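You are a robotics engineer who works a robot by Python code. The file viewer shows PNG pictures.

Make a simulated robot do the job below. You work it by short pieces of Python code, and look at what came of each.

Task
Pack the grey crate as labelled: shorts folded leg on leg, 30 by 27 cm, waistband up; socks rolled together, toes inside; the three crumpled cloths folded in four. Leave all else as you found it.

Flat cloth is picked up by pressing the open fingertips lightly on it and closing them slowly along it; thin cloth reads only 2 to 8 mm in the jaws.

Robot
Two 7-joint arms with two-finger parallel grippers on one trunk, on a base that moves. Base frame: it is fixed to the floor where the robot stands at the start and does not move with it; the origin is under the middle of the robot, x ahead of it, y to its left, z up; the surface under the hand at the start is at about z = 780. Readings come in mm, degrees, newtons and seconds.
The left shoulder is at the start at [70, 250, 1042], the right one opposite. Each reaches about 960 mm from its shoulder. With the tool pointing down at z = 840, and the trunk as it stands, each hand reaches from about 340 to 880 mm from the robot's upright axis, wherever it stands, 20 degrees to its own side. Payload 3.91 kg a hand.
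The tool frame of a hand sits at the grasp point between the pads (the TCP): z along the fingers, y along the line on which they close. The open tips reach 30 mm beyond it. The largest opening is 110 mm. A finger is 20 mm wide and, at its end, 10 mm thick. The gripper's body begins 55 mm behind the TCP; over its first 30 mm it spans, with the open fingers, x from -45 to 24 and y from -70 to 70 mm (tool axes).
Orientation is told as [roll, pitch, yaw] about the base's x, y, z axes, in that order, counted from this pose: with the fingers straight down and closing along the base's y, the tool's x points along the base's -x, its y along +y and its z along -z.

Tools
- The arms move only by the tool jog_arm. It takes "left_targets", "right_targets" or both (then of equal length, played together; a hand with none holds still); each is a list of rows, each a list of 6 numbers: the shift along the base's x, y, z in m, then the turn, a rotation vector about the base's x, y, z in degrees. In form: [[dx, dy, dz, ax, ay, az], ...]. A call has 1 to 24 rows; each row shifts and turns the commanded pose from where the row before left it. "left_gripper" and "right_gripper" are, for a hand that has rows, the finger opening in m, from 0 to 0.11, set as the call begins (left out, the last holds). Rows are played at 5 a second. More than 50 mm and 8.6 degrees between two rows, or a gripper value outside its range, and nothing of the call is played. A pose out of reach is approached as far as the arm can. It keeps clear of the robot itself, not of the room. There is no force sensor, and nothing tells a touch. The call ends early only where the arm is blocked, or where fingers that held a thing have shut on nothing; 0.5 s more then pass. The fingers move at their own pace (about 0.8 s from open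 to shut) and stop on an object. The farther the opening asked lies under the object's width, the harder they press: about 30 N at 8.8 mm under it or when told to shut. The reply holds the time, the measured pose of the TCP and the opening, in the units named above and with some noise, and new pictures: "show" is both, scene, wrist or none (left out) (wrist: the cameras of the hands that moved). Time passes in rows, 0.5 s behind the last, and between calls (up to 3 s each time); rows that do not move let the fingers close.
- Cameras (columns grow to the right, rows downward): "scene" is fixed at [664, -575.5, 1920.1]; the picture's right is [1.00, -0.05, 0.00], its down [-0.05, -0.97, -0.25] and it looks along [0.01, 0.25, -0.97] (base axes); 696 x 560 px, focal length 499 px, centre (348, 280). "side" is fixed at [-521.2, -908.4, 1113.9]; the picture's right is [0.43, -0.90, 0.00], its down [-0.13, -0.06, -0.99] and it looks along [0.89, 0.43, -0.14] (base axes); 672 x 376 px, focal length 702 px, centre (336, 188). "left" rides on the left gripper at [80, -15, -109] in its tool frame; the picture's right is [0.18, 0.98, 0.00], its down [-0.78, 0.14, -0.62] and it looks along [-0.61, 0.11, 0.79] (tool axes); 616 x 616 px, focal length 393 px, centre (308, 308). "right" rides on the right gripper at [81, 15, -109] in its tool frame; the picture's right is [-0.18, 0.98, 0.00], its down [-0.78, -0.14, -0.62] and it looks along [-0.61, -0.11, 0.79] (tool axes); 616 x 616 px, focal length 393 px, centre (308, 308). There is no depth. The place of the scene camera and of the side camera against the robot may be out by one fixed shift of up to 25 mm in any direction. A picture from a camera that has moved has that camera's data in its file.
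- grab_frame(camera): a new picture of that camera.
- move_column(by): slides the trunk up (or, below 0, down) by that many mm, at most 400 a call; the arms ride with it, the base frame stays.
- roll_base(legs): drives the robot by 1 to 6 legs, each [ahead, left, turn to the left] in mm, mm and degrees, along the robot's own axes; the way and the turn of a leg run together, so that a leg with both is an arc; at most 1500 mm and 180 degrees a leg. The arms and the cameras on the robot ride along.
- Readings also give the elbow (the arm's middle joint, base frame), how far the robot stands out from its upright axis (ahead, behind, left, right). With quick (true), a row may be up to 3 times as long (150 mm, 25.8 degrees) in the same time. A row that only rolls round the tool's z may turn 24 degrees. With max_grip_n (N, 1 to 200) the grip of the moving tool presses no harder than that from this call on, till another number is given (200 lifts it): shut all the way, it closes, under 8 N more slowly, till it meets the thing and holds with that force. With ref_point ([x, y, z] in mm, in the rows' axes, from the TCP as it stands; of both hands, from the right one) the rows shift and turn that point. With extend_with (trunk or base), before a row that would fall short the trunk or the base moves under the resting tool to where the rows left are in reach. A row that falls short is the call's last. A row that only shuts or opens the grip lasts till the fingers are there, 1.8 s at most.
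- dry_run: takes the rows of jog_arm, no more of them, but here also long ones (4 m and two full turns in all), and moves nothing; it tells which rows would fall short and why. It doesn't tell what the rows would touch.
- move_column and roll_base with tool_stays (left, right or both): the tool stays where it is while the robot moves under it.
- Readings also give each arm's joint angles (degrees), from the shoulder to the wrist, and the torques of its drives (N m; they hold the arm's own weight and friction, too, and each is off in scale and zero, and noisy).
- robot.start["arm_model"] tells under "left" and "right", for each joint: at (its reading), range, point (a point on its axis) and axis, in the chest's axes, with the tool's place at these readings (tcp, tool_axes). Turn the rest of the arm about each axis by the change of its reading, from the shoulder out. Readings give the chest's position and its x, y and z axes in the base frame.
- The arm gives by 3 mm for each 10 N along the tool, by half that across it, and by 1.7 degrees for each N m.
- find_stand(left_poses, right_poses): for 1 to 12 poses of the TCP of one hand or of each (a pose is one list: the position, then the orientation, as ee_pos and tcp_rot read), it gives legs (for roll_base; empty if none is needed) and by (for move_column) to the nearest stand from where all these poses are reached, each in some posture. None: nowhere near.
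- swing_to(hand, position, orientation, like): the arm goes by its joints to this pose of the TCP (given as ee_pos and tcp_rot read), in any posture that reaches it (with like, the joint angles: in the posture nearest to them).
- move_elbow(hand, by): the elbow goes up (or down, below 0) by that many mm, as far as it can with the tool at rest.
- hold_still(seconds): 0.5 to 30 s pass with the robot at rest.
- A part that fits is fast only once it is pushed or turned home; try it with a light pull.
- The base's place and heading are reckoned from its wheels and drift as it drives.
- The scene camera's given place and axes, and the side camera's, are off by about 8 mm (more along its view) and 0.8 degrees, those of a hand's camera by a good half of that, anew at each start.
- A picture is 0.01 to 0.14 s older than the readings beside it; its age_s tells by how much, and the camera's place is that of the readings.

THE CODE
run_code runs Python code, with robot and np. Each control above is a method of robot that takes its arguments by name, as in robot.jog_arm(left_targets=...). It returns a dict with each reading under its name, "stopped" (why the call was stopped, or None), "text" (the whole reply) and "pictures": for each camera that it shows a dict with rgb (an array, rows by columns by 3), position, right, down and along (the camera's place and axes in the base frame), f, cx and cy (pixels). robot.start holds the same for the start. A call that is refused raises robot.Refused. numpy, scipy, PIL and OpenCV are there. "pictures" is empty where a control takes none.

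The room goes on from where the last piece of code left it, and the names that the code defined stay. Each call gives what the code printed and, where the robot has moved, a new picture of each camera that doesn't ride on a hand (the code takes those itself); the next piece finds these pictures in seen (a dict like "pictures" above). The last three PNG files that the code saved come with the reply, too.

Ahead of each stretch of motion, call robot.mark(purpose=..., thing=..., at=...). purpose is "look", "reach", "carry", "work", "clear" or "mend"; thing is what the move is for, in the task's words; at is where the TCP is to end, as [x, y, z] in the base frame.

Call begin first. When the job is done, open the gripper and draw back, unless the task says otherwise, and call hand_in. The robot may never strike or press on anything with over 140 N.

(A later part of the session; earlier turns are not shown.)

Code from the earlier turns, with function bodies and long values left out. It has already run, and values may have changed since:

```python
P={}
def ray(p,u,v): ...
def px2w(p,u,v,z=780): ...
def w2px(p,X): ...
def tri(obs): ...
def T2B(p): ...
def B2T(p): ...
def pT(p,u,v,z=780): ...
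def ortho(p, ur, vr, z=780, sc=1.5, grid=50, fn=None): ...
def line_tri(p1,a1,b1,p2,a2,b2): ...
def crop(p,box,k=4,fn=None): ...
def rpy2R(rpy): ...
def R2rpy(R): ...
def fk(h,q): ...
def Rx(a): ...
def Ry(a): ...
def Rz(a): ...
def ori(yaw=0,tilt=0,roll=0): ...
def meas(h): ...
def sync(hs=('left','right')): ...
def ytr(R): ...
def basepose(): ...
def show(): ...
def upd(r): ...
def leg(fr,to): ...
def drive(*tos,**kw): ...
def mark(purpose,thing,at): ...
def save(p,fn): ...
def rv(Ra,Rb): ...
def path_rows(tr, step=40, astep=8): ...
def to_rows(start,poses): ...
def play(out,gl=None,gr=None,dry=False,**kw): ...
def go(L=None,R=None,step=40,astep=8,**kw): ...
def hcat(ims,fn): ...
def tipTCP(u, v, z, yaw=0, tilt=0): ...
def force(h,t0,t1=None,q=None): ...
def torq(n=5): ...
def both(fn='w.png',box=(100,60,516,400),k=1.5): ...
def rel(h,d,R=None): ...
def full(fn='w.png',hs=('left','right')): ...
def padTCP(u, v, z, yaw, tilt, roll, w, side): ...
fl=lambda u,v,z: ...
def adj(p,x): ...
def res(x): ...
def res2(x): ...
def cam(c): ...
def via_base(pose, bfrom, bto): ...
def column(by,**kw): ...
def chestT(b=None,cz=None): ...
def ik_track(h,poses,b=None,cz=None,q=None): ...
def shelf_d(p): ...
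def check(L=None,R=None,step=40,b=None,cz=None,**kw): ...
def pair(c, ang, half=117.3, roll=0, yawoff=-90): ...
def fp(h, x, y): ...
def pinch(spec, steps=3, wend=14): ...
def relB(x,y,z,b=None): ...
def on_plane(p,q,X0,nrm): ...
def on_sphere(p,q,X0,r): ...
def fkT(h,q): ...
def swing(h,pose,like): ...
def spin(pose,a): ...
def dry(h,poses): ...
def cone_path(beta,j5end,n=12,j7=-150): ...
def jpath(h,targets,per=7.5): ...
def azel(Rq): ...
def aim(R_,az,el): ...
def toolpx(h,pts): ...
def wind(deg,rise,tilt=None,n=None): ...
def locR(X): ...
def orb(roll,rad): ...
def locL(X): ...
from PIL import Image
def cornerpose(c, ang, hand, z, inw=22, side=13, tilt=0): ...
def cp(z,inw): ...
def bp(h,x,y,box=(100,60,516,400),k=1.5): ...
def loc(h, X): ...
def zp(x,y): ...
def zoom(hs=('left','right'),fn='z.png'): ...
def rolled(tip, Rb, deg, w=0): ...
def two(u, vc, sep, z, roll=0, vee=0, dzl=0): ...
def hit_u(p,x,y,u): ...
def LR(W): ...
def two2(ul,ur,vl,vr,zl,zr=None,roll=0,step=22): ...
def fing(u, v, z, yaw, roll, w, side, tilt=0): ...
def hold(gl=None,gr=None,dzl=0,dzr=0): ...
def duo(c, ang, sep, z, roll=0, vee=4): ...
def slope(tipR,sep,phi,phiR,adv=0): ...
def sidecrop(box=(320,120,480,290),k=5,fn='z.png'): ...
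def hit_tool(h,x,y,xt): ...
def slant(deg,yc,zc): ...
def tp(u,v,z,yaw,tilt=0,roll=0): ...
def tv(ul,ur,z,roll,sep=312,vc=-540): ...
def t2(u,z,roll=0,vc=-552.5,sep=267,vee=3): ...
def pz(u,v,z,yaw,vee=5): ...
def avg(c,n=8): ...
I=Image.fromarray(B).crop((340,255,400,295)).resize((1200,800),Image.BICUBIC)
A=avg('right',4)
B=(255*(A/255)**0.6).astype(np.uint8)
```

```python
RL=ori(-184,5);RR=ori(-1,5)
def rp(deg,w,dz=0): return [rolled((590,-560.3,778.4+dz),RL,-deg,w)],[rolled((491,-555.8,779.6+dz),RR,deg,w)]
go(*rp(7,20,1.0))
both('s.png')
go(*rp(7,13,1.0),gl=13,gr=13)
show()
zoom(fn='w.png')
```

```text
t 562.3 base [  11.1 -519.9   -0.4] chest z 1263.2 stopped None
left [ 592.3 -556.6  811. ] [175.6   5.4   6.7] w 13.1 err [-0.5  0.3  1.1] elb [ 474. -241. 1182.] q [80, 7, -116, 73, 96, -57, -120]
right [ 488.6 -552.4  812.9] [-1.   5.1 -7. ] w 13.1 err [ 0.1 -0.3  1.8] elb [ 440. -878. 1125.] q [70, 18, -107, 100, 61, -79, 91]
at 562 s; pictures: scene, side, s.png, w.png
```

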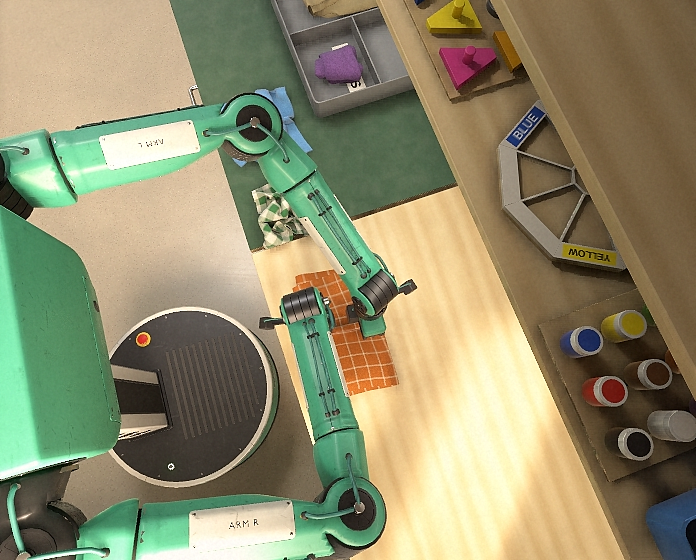

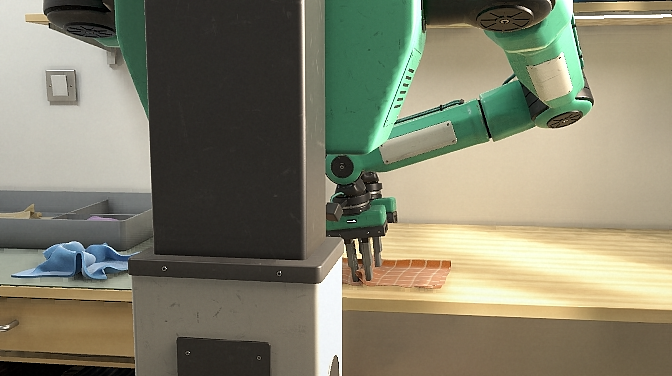

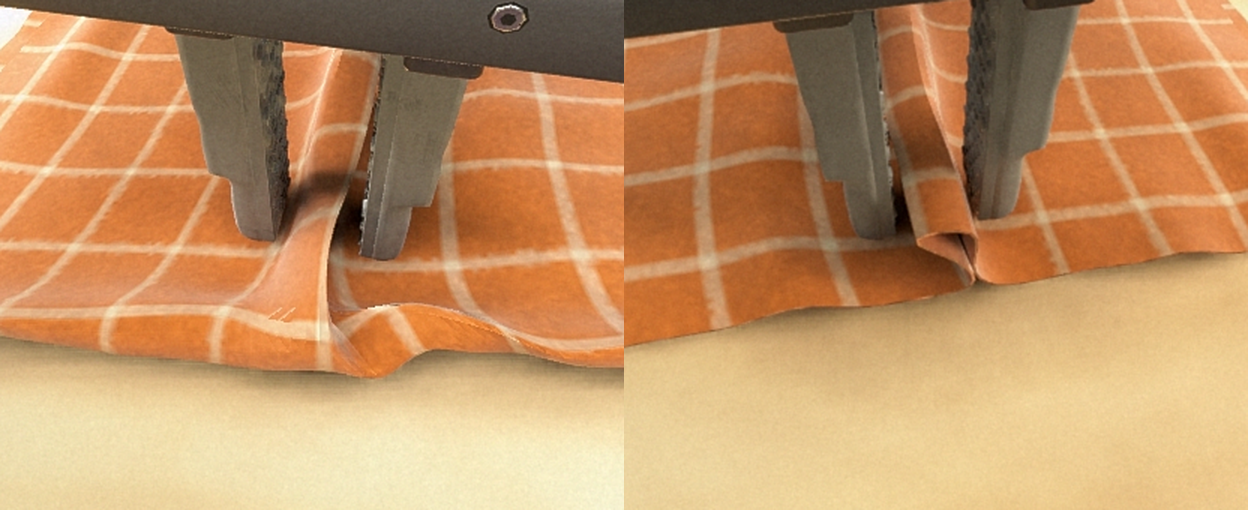

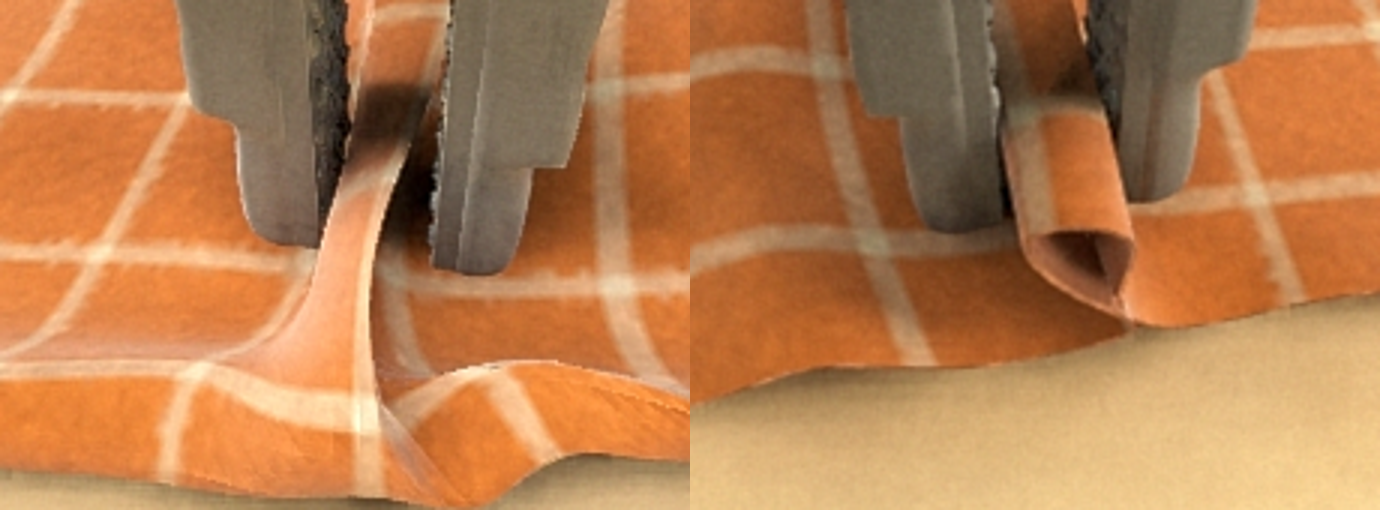

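```python
go(*rp(6,3,0.9),gl=0,gr=0)
show()
zoom(fn='w.png')
sidecrop((330,220,470,310),7,'z.png')
```

```text
t 563.1 base [  11.1 -519.9   -0.4] chest z 1263.3 stopped None
left [ 591.8 -557.5  810.2] [175.6   5.2   5.9] w 1.9 err [-1.1 -0.2  1. ] elb [ 474. -244. 1182.] q [80, 6, -116, 72, 96, -58, -119]
right [ 488.1 -552.6  812.3] [-0.7  5.  -6. ] w 11.2 err [-0.3 -0.   1.9] elb [ 439. -881. 1124.] q [70, 19, -106, 100, 60, -78, 90]
at 563 s; pictures: scene, side, w.png, z.png
```

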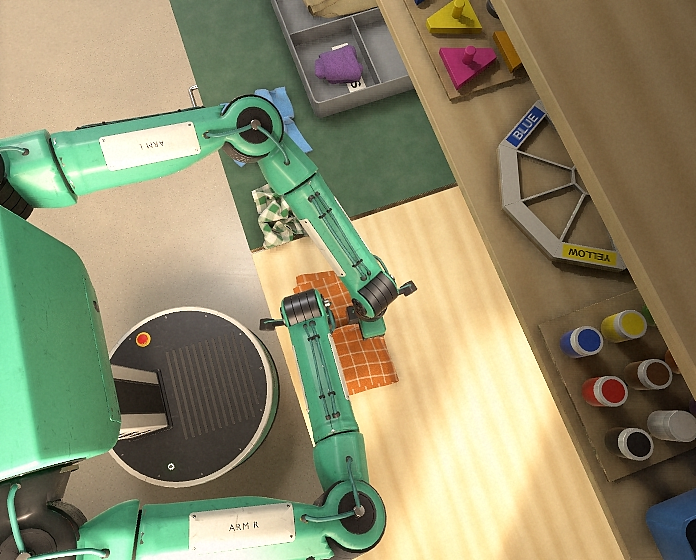

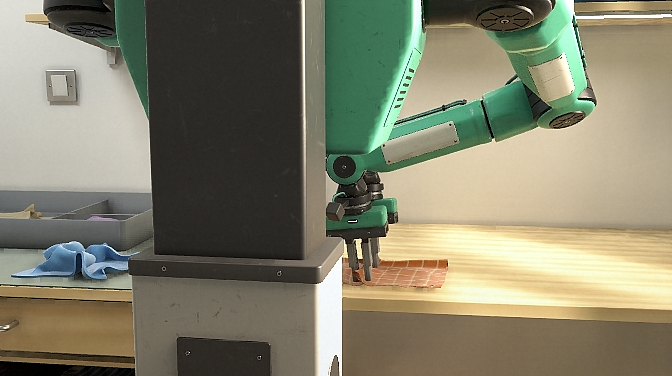

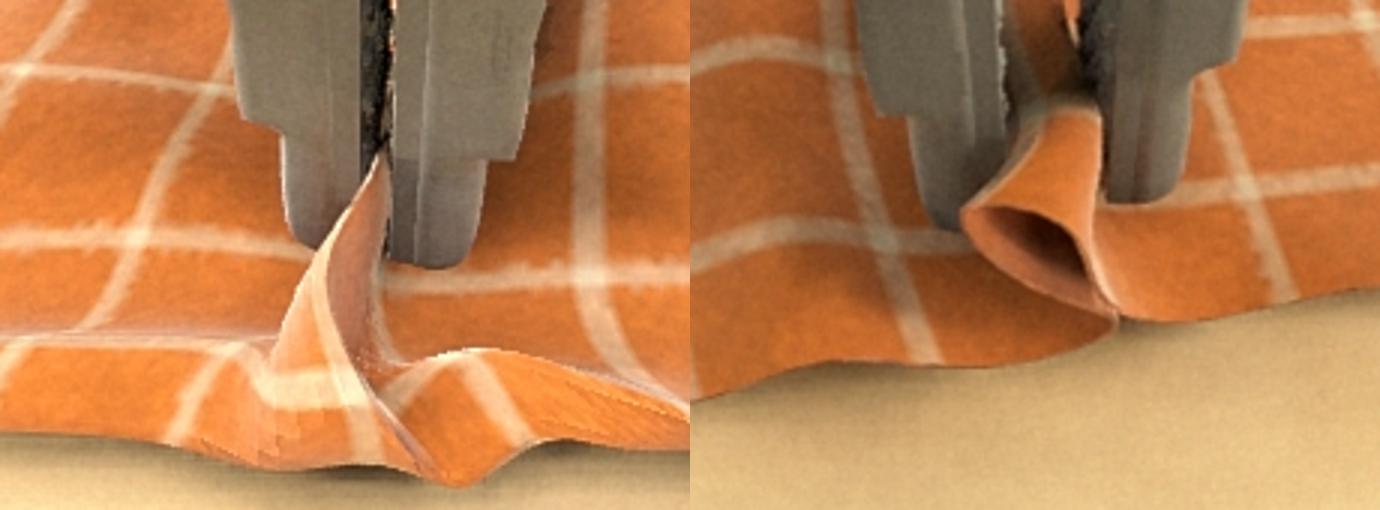

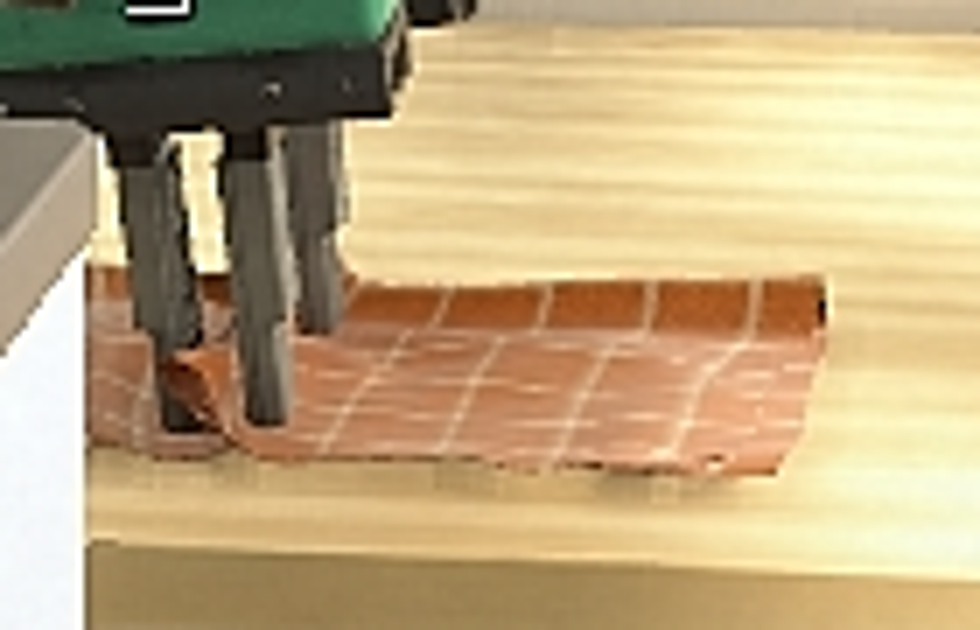

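```python
r=robot.grab_frame(camera='right')
print({k:v for k,v in r.items() if 'grip' in k})
zoom(fn='w.png')
print(r['text'][:600])
```

```text
{}
taken
at 563 s; pictures: w.png
```

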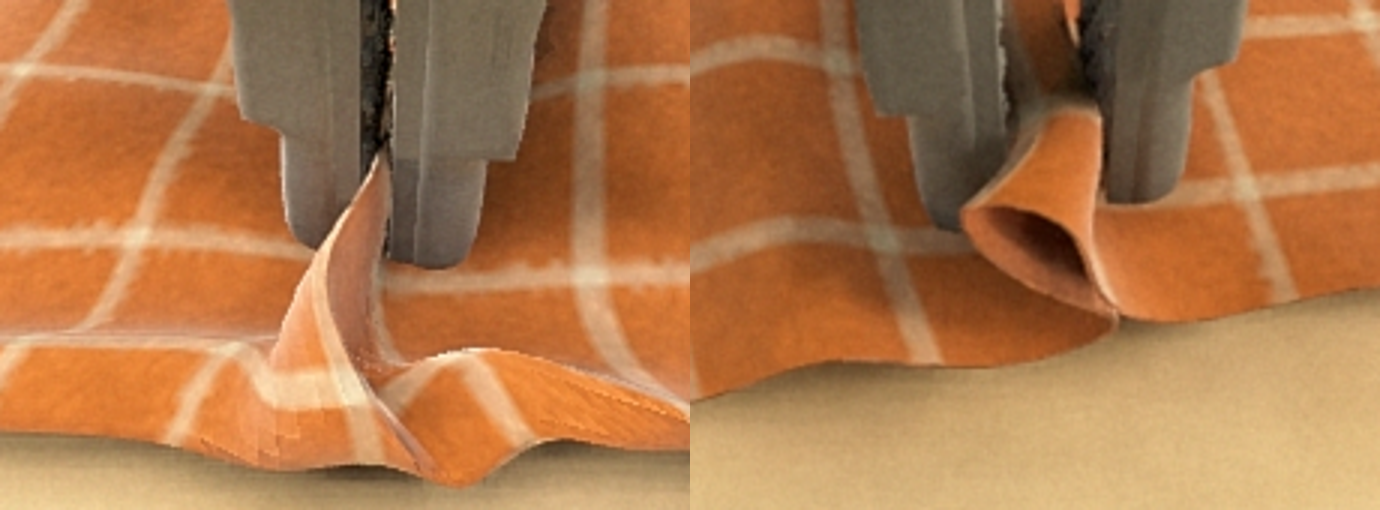

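```python
go([pz(590,-560.3,810,-184)],[pz(491,-555.8,808,-1)],step=12)
sidecrop((330,220,470,310),7,'s.png')
hold(None,28)
go(None,[pz(492,-555.8,790,-1),pz(492,-555.8,780.2,-1)+(8,)],step=12)
show()
zoom(fn='w.png')
sidecrop((330,220,470,310),7,'z.png')
```

```text
t 566.2 base [  11.1 -519.9   -0.4] chest z 1262.4 stopped None
left [ 591.7 -560.4  840.2] [175.9   5.3  -0.2] w 1.9 err [-0.9  0.   0.3] elb [ 478. -260. 1206.] q [83, 4, -117, 73, 96, -64, -116]
right [ 489.6 -556.6  811.6] [-0.9  5.  -0.3] w 28.2 err [ 0.2 -0.8  1.5] elb [ 430. -904. 1122.] q [69, 22, -106, 102, 59, -73, 89]
at 566 s; pictures: scene, side, s.png, w.png, z.png
```

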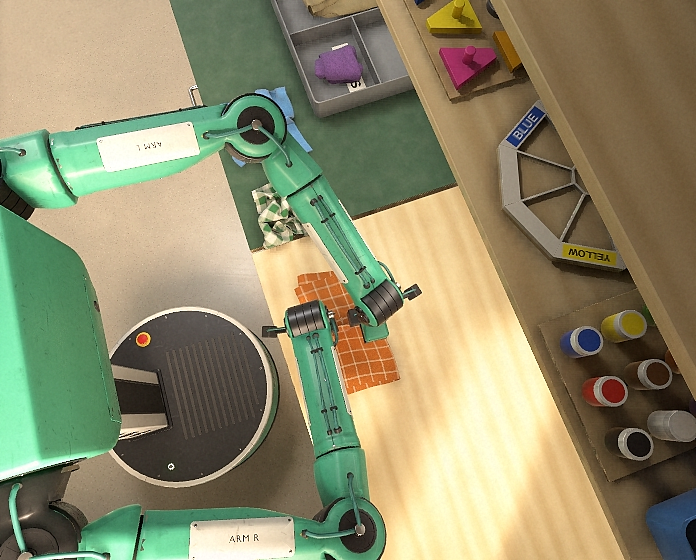

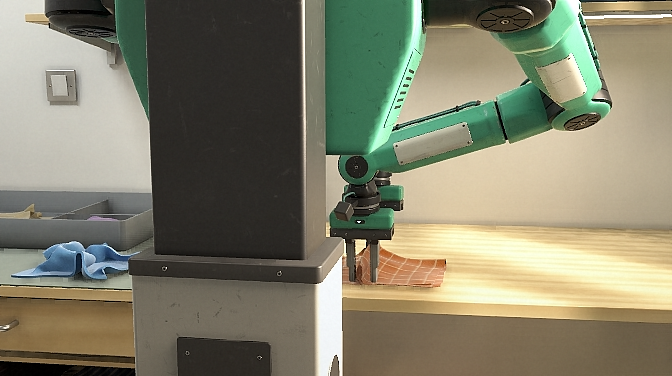

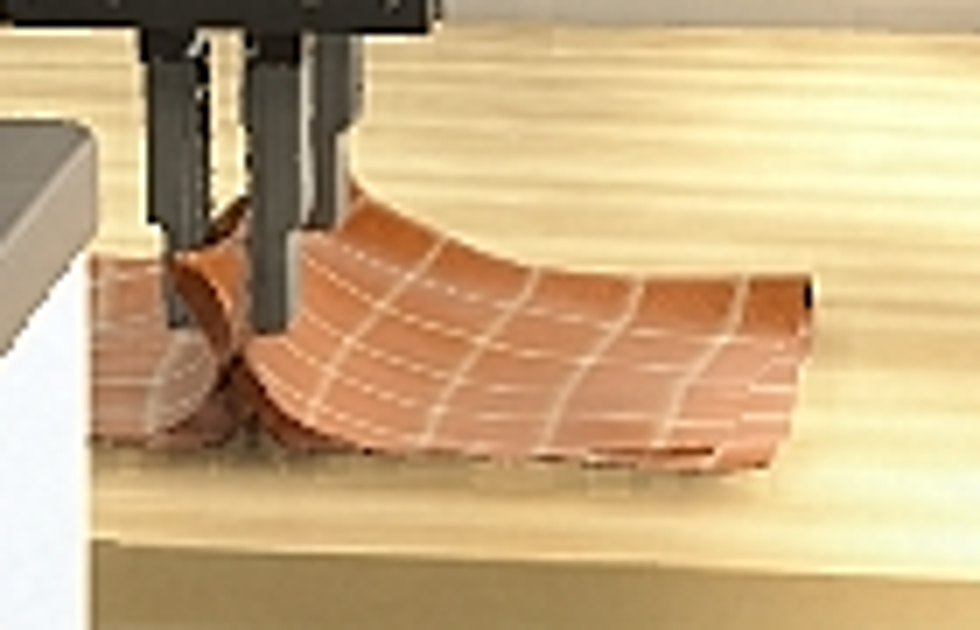

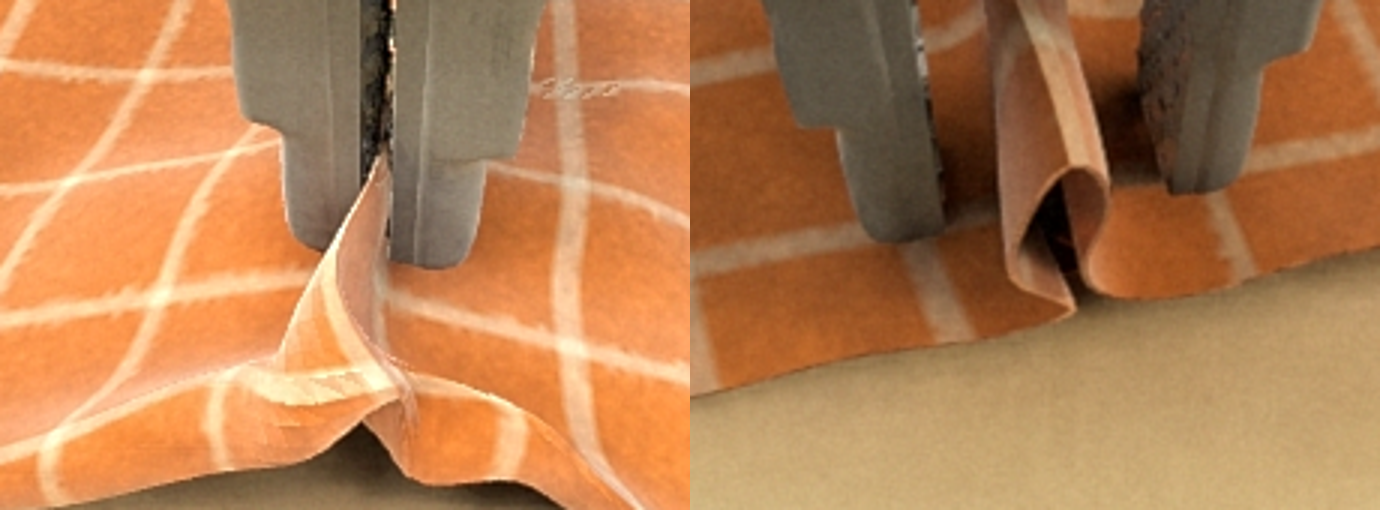

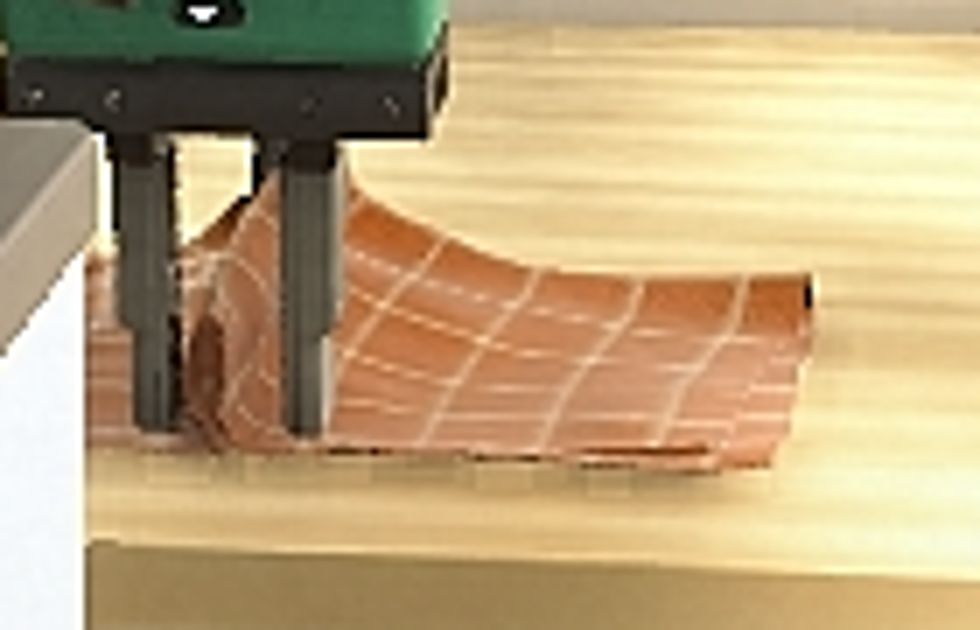

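```python
hold(None,15,0,1.5)
zoom(fn='z.png')
hold(None,0)
show()
zoom(fn='w.png')
```

```text
t 568.8 base [  11.1 -519.9   -0.4] chest z 1262.3 stopped None
left [ 591.7 -560.4  840.1] [175.9   5.3  -0.2] w 1.9 err [-0.9  0.   0.2] elb [ 480. -260. 1206.] q [83, 4, -117, 73, 96, -64, -116]
right [ 489.9 -556.5  812.8] [-0.9  5.  -0.3] w 3.0 err [ 0.5 -0.7  1.2] elb [ 430. -904. 1123.] q [69, 22, -105, 102, 59, -73, 89]
at 569 s; pictures: scene, side, z.png, w.png
```

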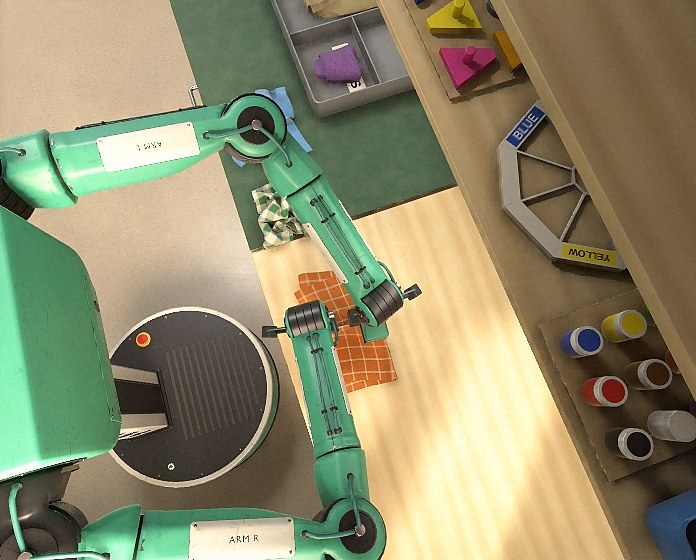

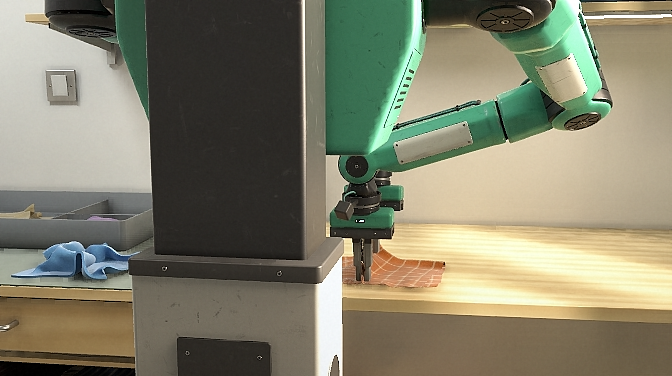

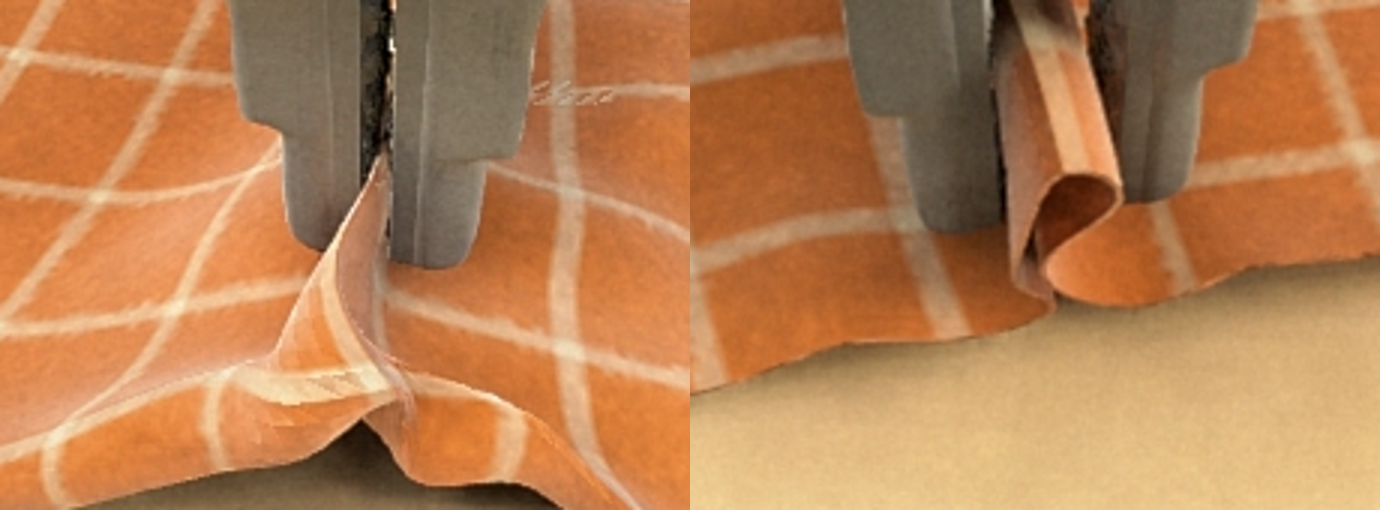

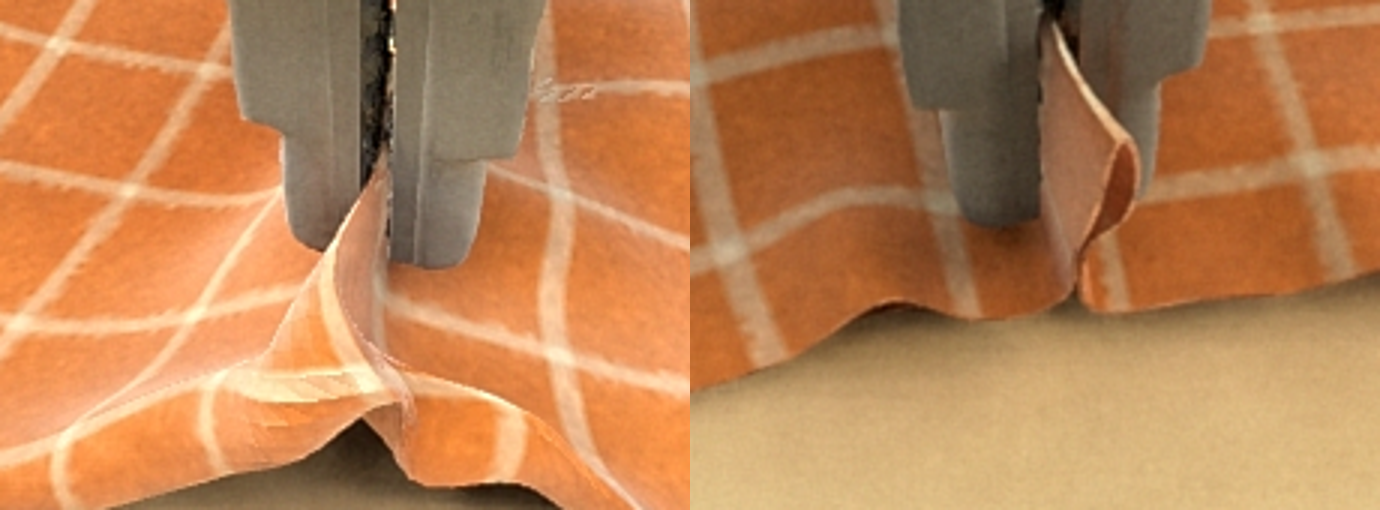

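```python
def duo2(c,ang,sep,z,roll=0,vee=5,dl=19):
    # as duo, but the left hand's tips stand dl further back along the tool (it holds the ridge less deep)
    L,R=duo(c,ang,sep,z,roll,vee);up=Rz(ang)@Ry(-roll)@np.array([0,0,1.])
    return [(L[0]+up*dl,L[1]),R]
mark('work','orange cloth',(520,-590,1020))
W=[duo2((541,-558),-92.5,98.5,820,dl=21),duo2((541,-558),-92,98.5,915),duo2((530,-575),-45,98.5,965),duo2((520,-600),0,98.5,985)]
print(check(*LR(W),step=22)['text'])
go(*LR(W),step=22)
show()
full('w.png')
sidecrop((330,130,470,290),6,'z.png')
```

```text
left n 19 ikerr 0 shelf: elb 260 wr 169 cam 184 | elb vmin -258 zmin 1214 cam zmin 957 end [ 461. -198. 1372.] | lim [63. 28. 31. 41. 59. 44. 57.] q [ 107.   13. -116.  103.  104.  -61.   -7.]
right n 19 ikerr 0 shelf: elb 307 wr 229 cam 265 | elb vmin -1014 zmin 1130 cam zmin 932 end [  397. -1014.  1255.] | lim [81. 45. 43. 27. 77. 33. 81.] q [ 89.  40. -98. 114.  87. -77. -17.]
dry 19 every row is in reach
every row is in reach
t 573.8 base [  11.1 -519.9   -0.4] chest z 1262.6 stopped None
left [ 519.6 -548.4 1033.9] [-90.1   5.1  -0.1] w 1.9 err [-0.4 -0.3  0. ] elb [ 458. -200. 1382.] q [109, 13, -117, 104, 105, -59, -7]
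right [ 519.6 -652.3 1014.4] [89.9  5.2 -0.1] w 3.0 err [-0.4 -0.4 -0.5] elb [  395. -1016.  1259.] q [90, 40, -99, 115, 87, -77, -16]
at 575 s; pictures: scene, side, w.png, z.png
```

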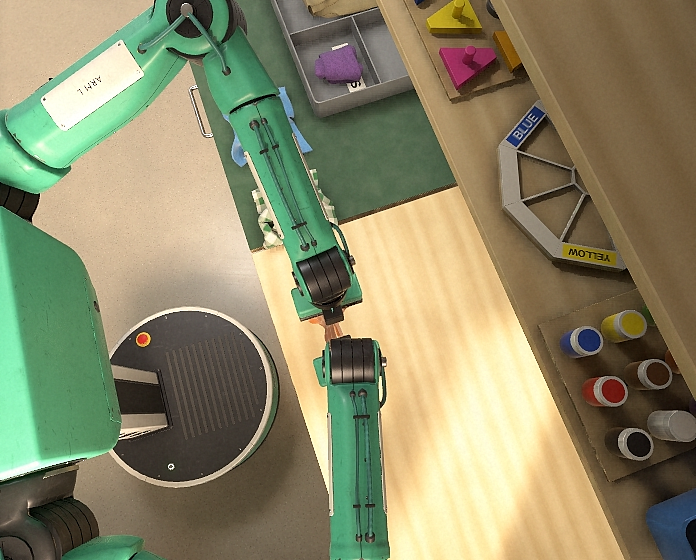

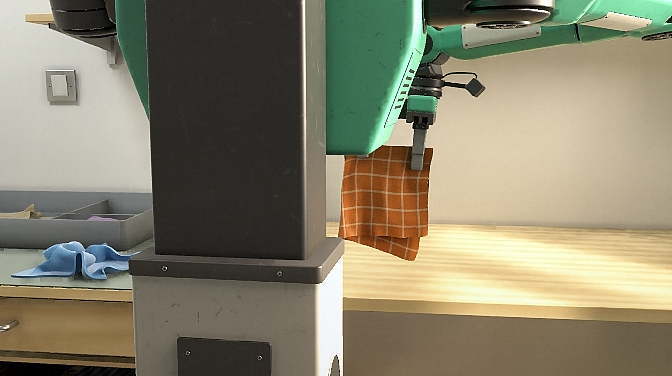

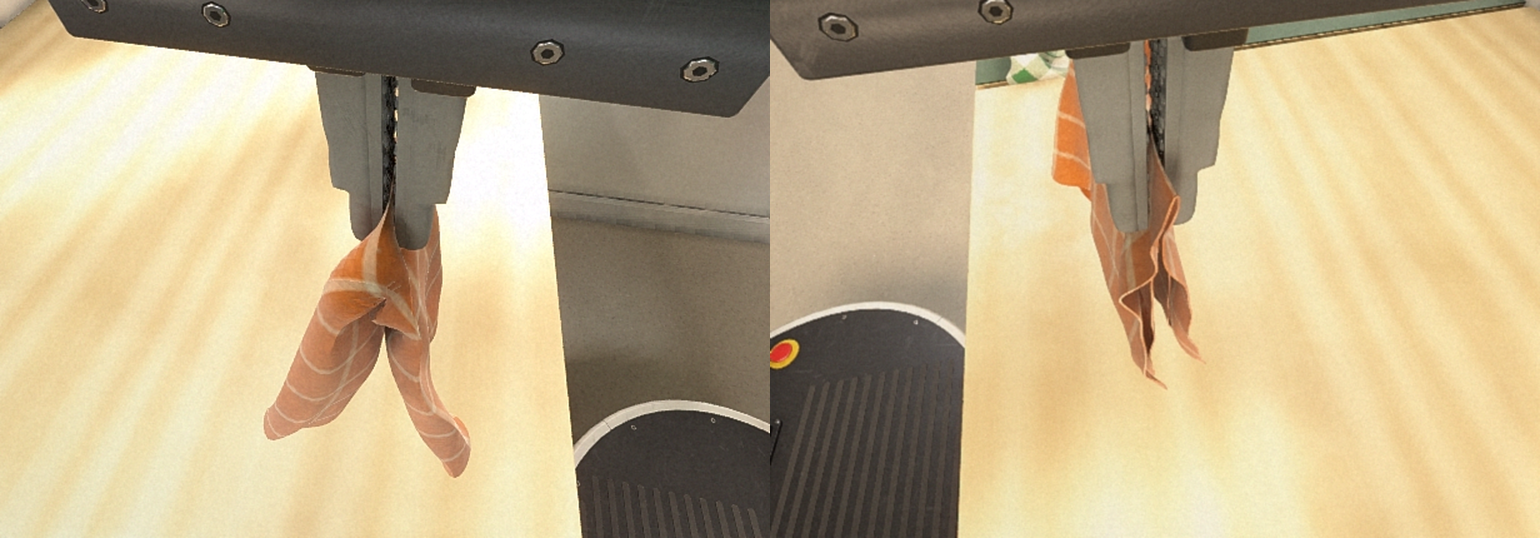

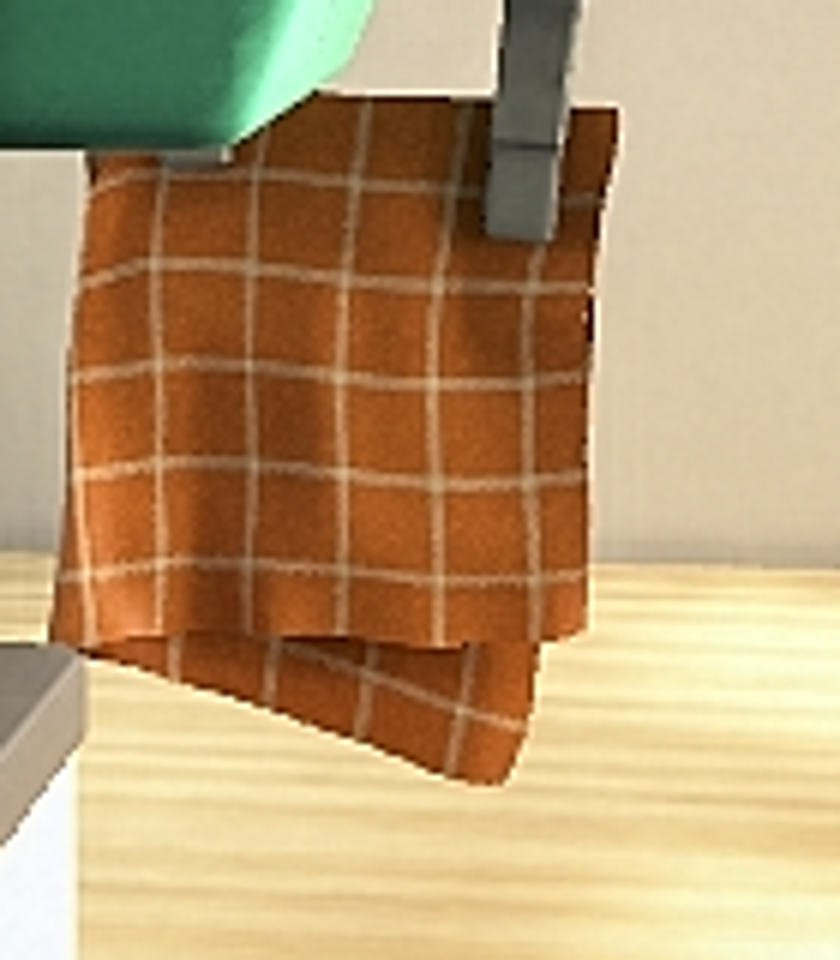

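```python
A=avg('right',4);B=(255*(A/255)**0.8).astype(np.uint8)
J=Image.fromarray(B).crop((240,100,400,330)).rotate(180).resize((720,1035),Image.BICUBIC)
A=avg('side',8);B=(255*(A/255)**0.7).astype(np.uint8)
I=Image.fromarray(B).crop((335,140,445,270)).resize((880,1040),Image.BICUBIC)
hcat([I,J],'z.png')
```

```text
at 575 s; pictures: z.png
```

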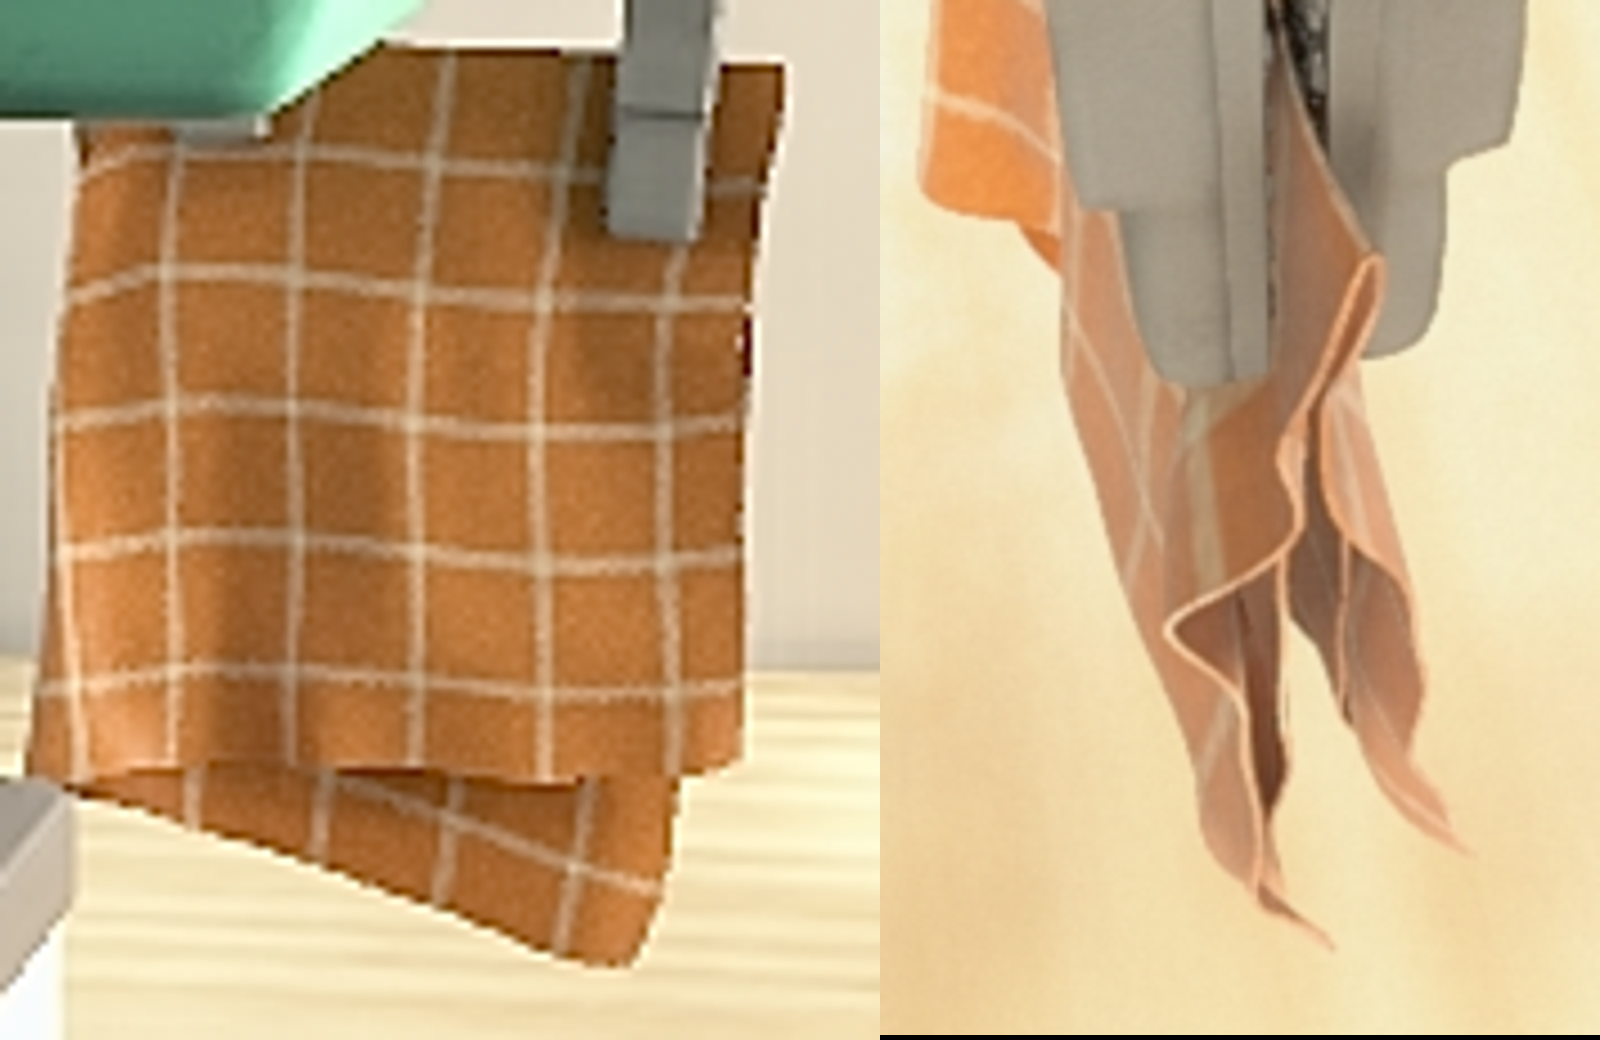

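```python
mark('mend','orange cloth',(500,-760,930))
Lw=[tp(510,-520,1075,-90,10),tp(500,-500,1140,-90,20)]
Rw=[tp(515,-690,1040,90,15),tp(505,-720,990,90,50),tp(500,-690,915,90,72)]
print(check(Lw,Rw,step=30)['text'])
```

```text
left n 8 ikerr 0 shelf: elb 290 wr 226 cam 240 | elb vmin -180 zmin 1391 cam zmin 1156 end [ 399.  -74. 1413.] | lim [ 54.  39.  31.  30.  49.  54. 157.] q [ 116.   32. -108.  114.  115.  -59.  -15.]
right n 8 ikerr 0 shelf: elb 363 wr 227 cam 252 | elb vmin -1134 zmin 1206 cam zmin 1018 end [  237. -1134.  1206.] | lim [ 79.  67.  50.  27.  42.  39. 106.] q [ 70.  68. -86. 113. 122. -49. -66.]
dry 8 every row is in reach
every row is in reach
at 575 s; pictures: scene, side
```

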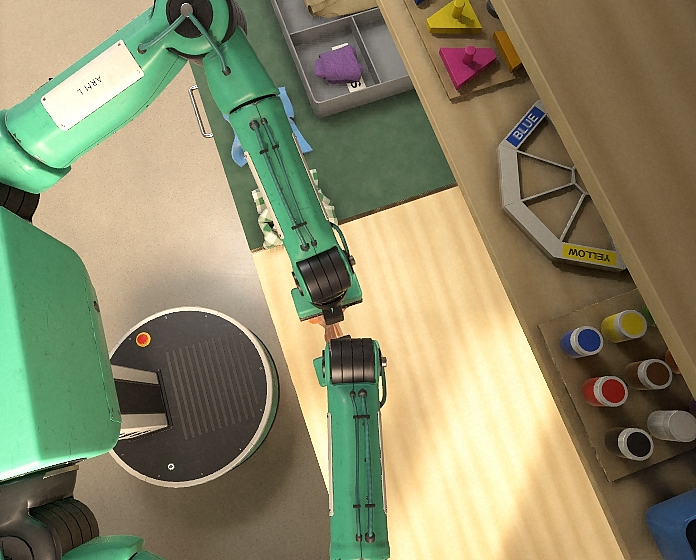

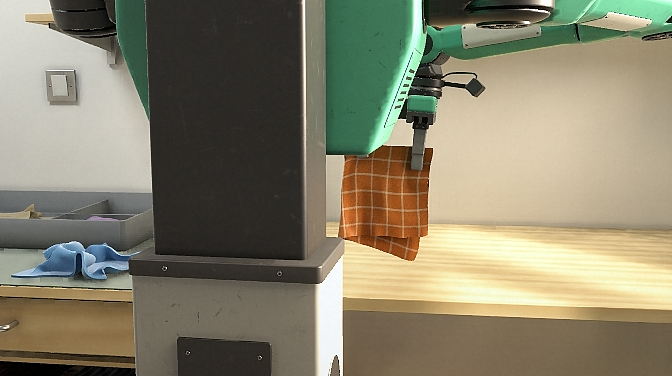

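```python
Lw=[tp(518,-548,1040,-90,7),tp(508,-555,1105,-90,15),tp(500,-560,1150,-90,20)]
Rw=[tp(518,-690,1005,90,15),tp(505,-740,985,90,50),tp(500,-715,935,90,75)]
print(check(Lw,Rw,step=30)['text'])
hold(None,30)
go(Lw,Rw,step=30)
show()
full('w.png')
sidecrop((310,60,490,290),4,'z.png')
```

```text
left n 11 ikerr 0 shelf: elb 287 wr 224 cam 238 | elb vmin -192 zmin 1388 cam zmin 1152 end [ 422. -128. 1422.] | lim [ 54.  37.  31.  35.  49.  55. 161.] q [ 116.   24. -105.  109.  115.  -59.  -11.]
right n 11 ikerr 0 shelf: elb 371 wr 228 cam 266 | elb vmin -1139 zmin 1139 cam zmin 894 end [  222. -1124.  1139.] | lim [81. 69. 50. 28.  8. 41. 65.] q [  48.   64.  -78.  100.  156.  -49. -107.]
dry 11 every row is in reach
every row is in reach
t 578.4 base [  11.1 -519.9   -0.4] chest z 1262.5 stopped None
left [ 499.6 -549.5 1177.8] [-90.3  20.3  -0.2] w 1.9 err [-0.4  0.2 -0.4] elb [ 421. -125. 1419.] q [116, 24, -104, 110, 114, -59, -10]
right [ 500.  -744.8  942.5] [90.3 75.  -0.6] w 30.1 err [-0.  -0.8 -0.3] elb [  214. -1124.  1133.] q [45, 65, -74, 101, 154, -49, -105]
at 580 s; pictures: scene, side, w.png, z.png
```

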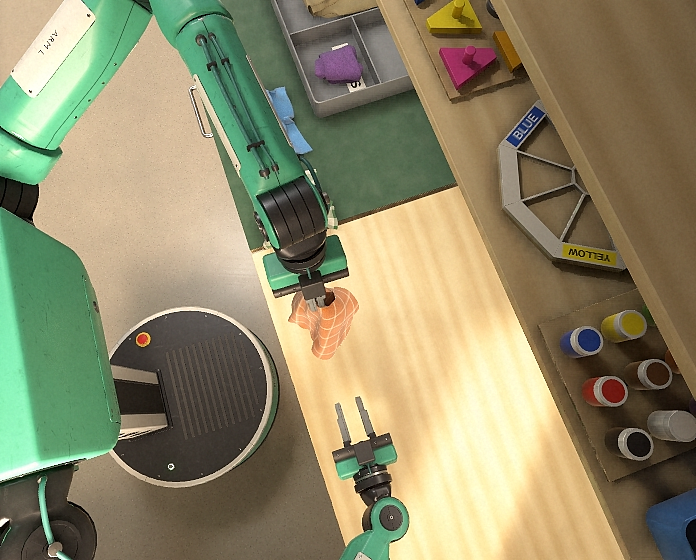

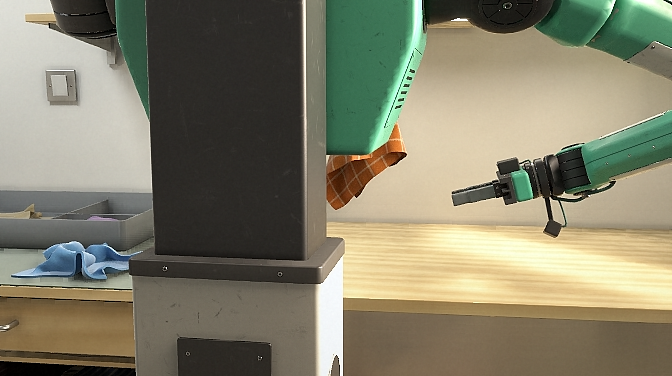

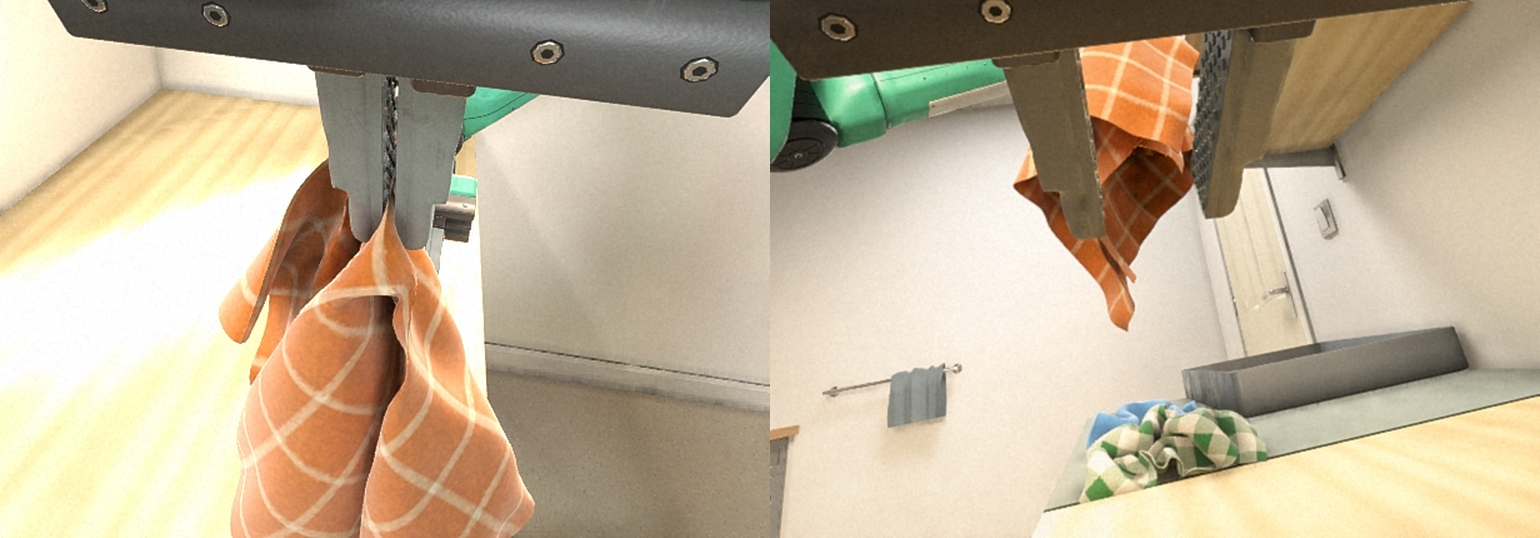

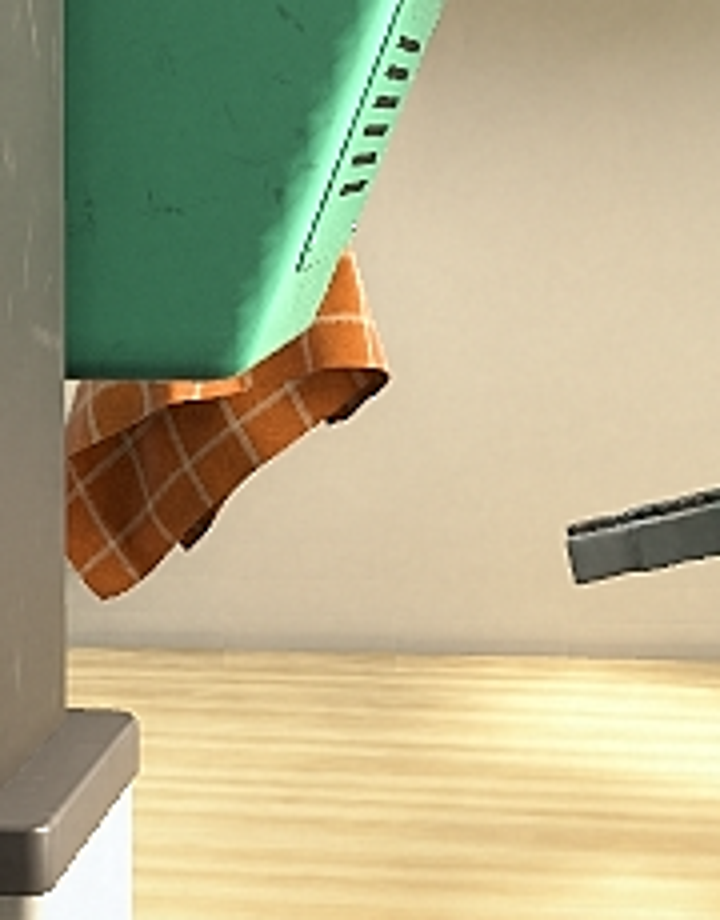

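```python
I=Image.fromarray(P['right']['rgb']).crop((280,140,400,280)).rotate(180).resize((840,980),Image.BICUBIC);I.save('z.png')
for nm,rp_,sp in (('LL',(1126,330),(336.3,209.7)),('LR',(1136,283),(356.5,197.2))):
    X,r=tri([(P['right'],*fp('right',*rp_)),(P['side'],*sp)]);print(nm,B2T(X).round(1),r)
# side-camera bias from the right hand's near fingertip
p,R=meas('right')
tipn=p+R@[0,15+5,30] if (R@[0,1,0])[0]<0 else p+R@[0,-20,30]
print(tipn.round(1),w2px(P['side'],T2B(tipn)).round(1),'seen',(310+571/4,60+557/4))
```

```text
LL [ 486.6 -517.7  910.5] [array([-0.1,  2.7]), array([-0.1,  1.2])]
LR [ 496.4 -553.1  933.8] [array([-0. ,  0.9]), array([-0. ,  0.4])]
[ 480.1 -715.7  934.7] [448.2 199.9] seen (452.75, 199.25)
at 580 s; pictures: z.png
```

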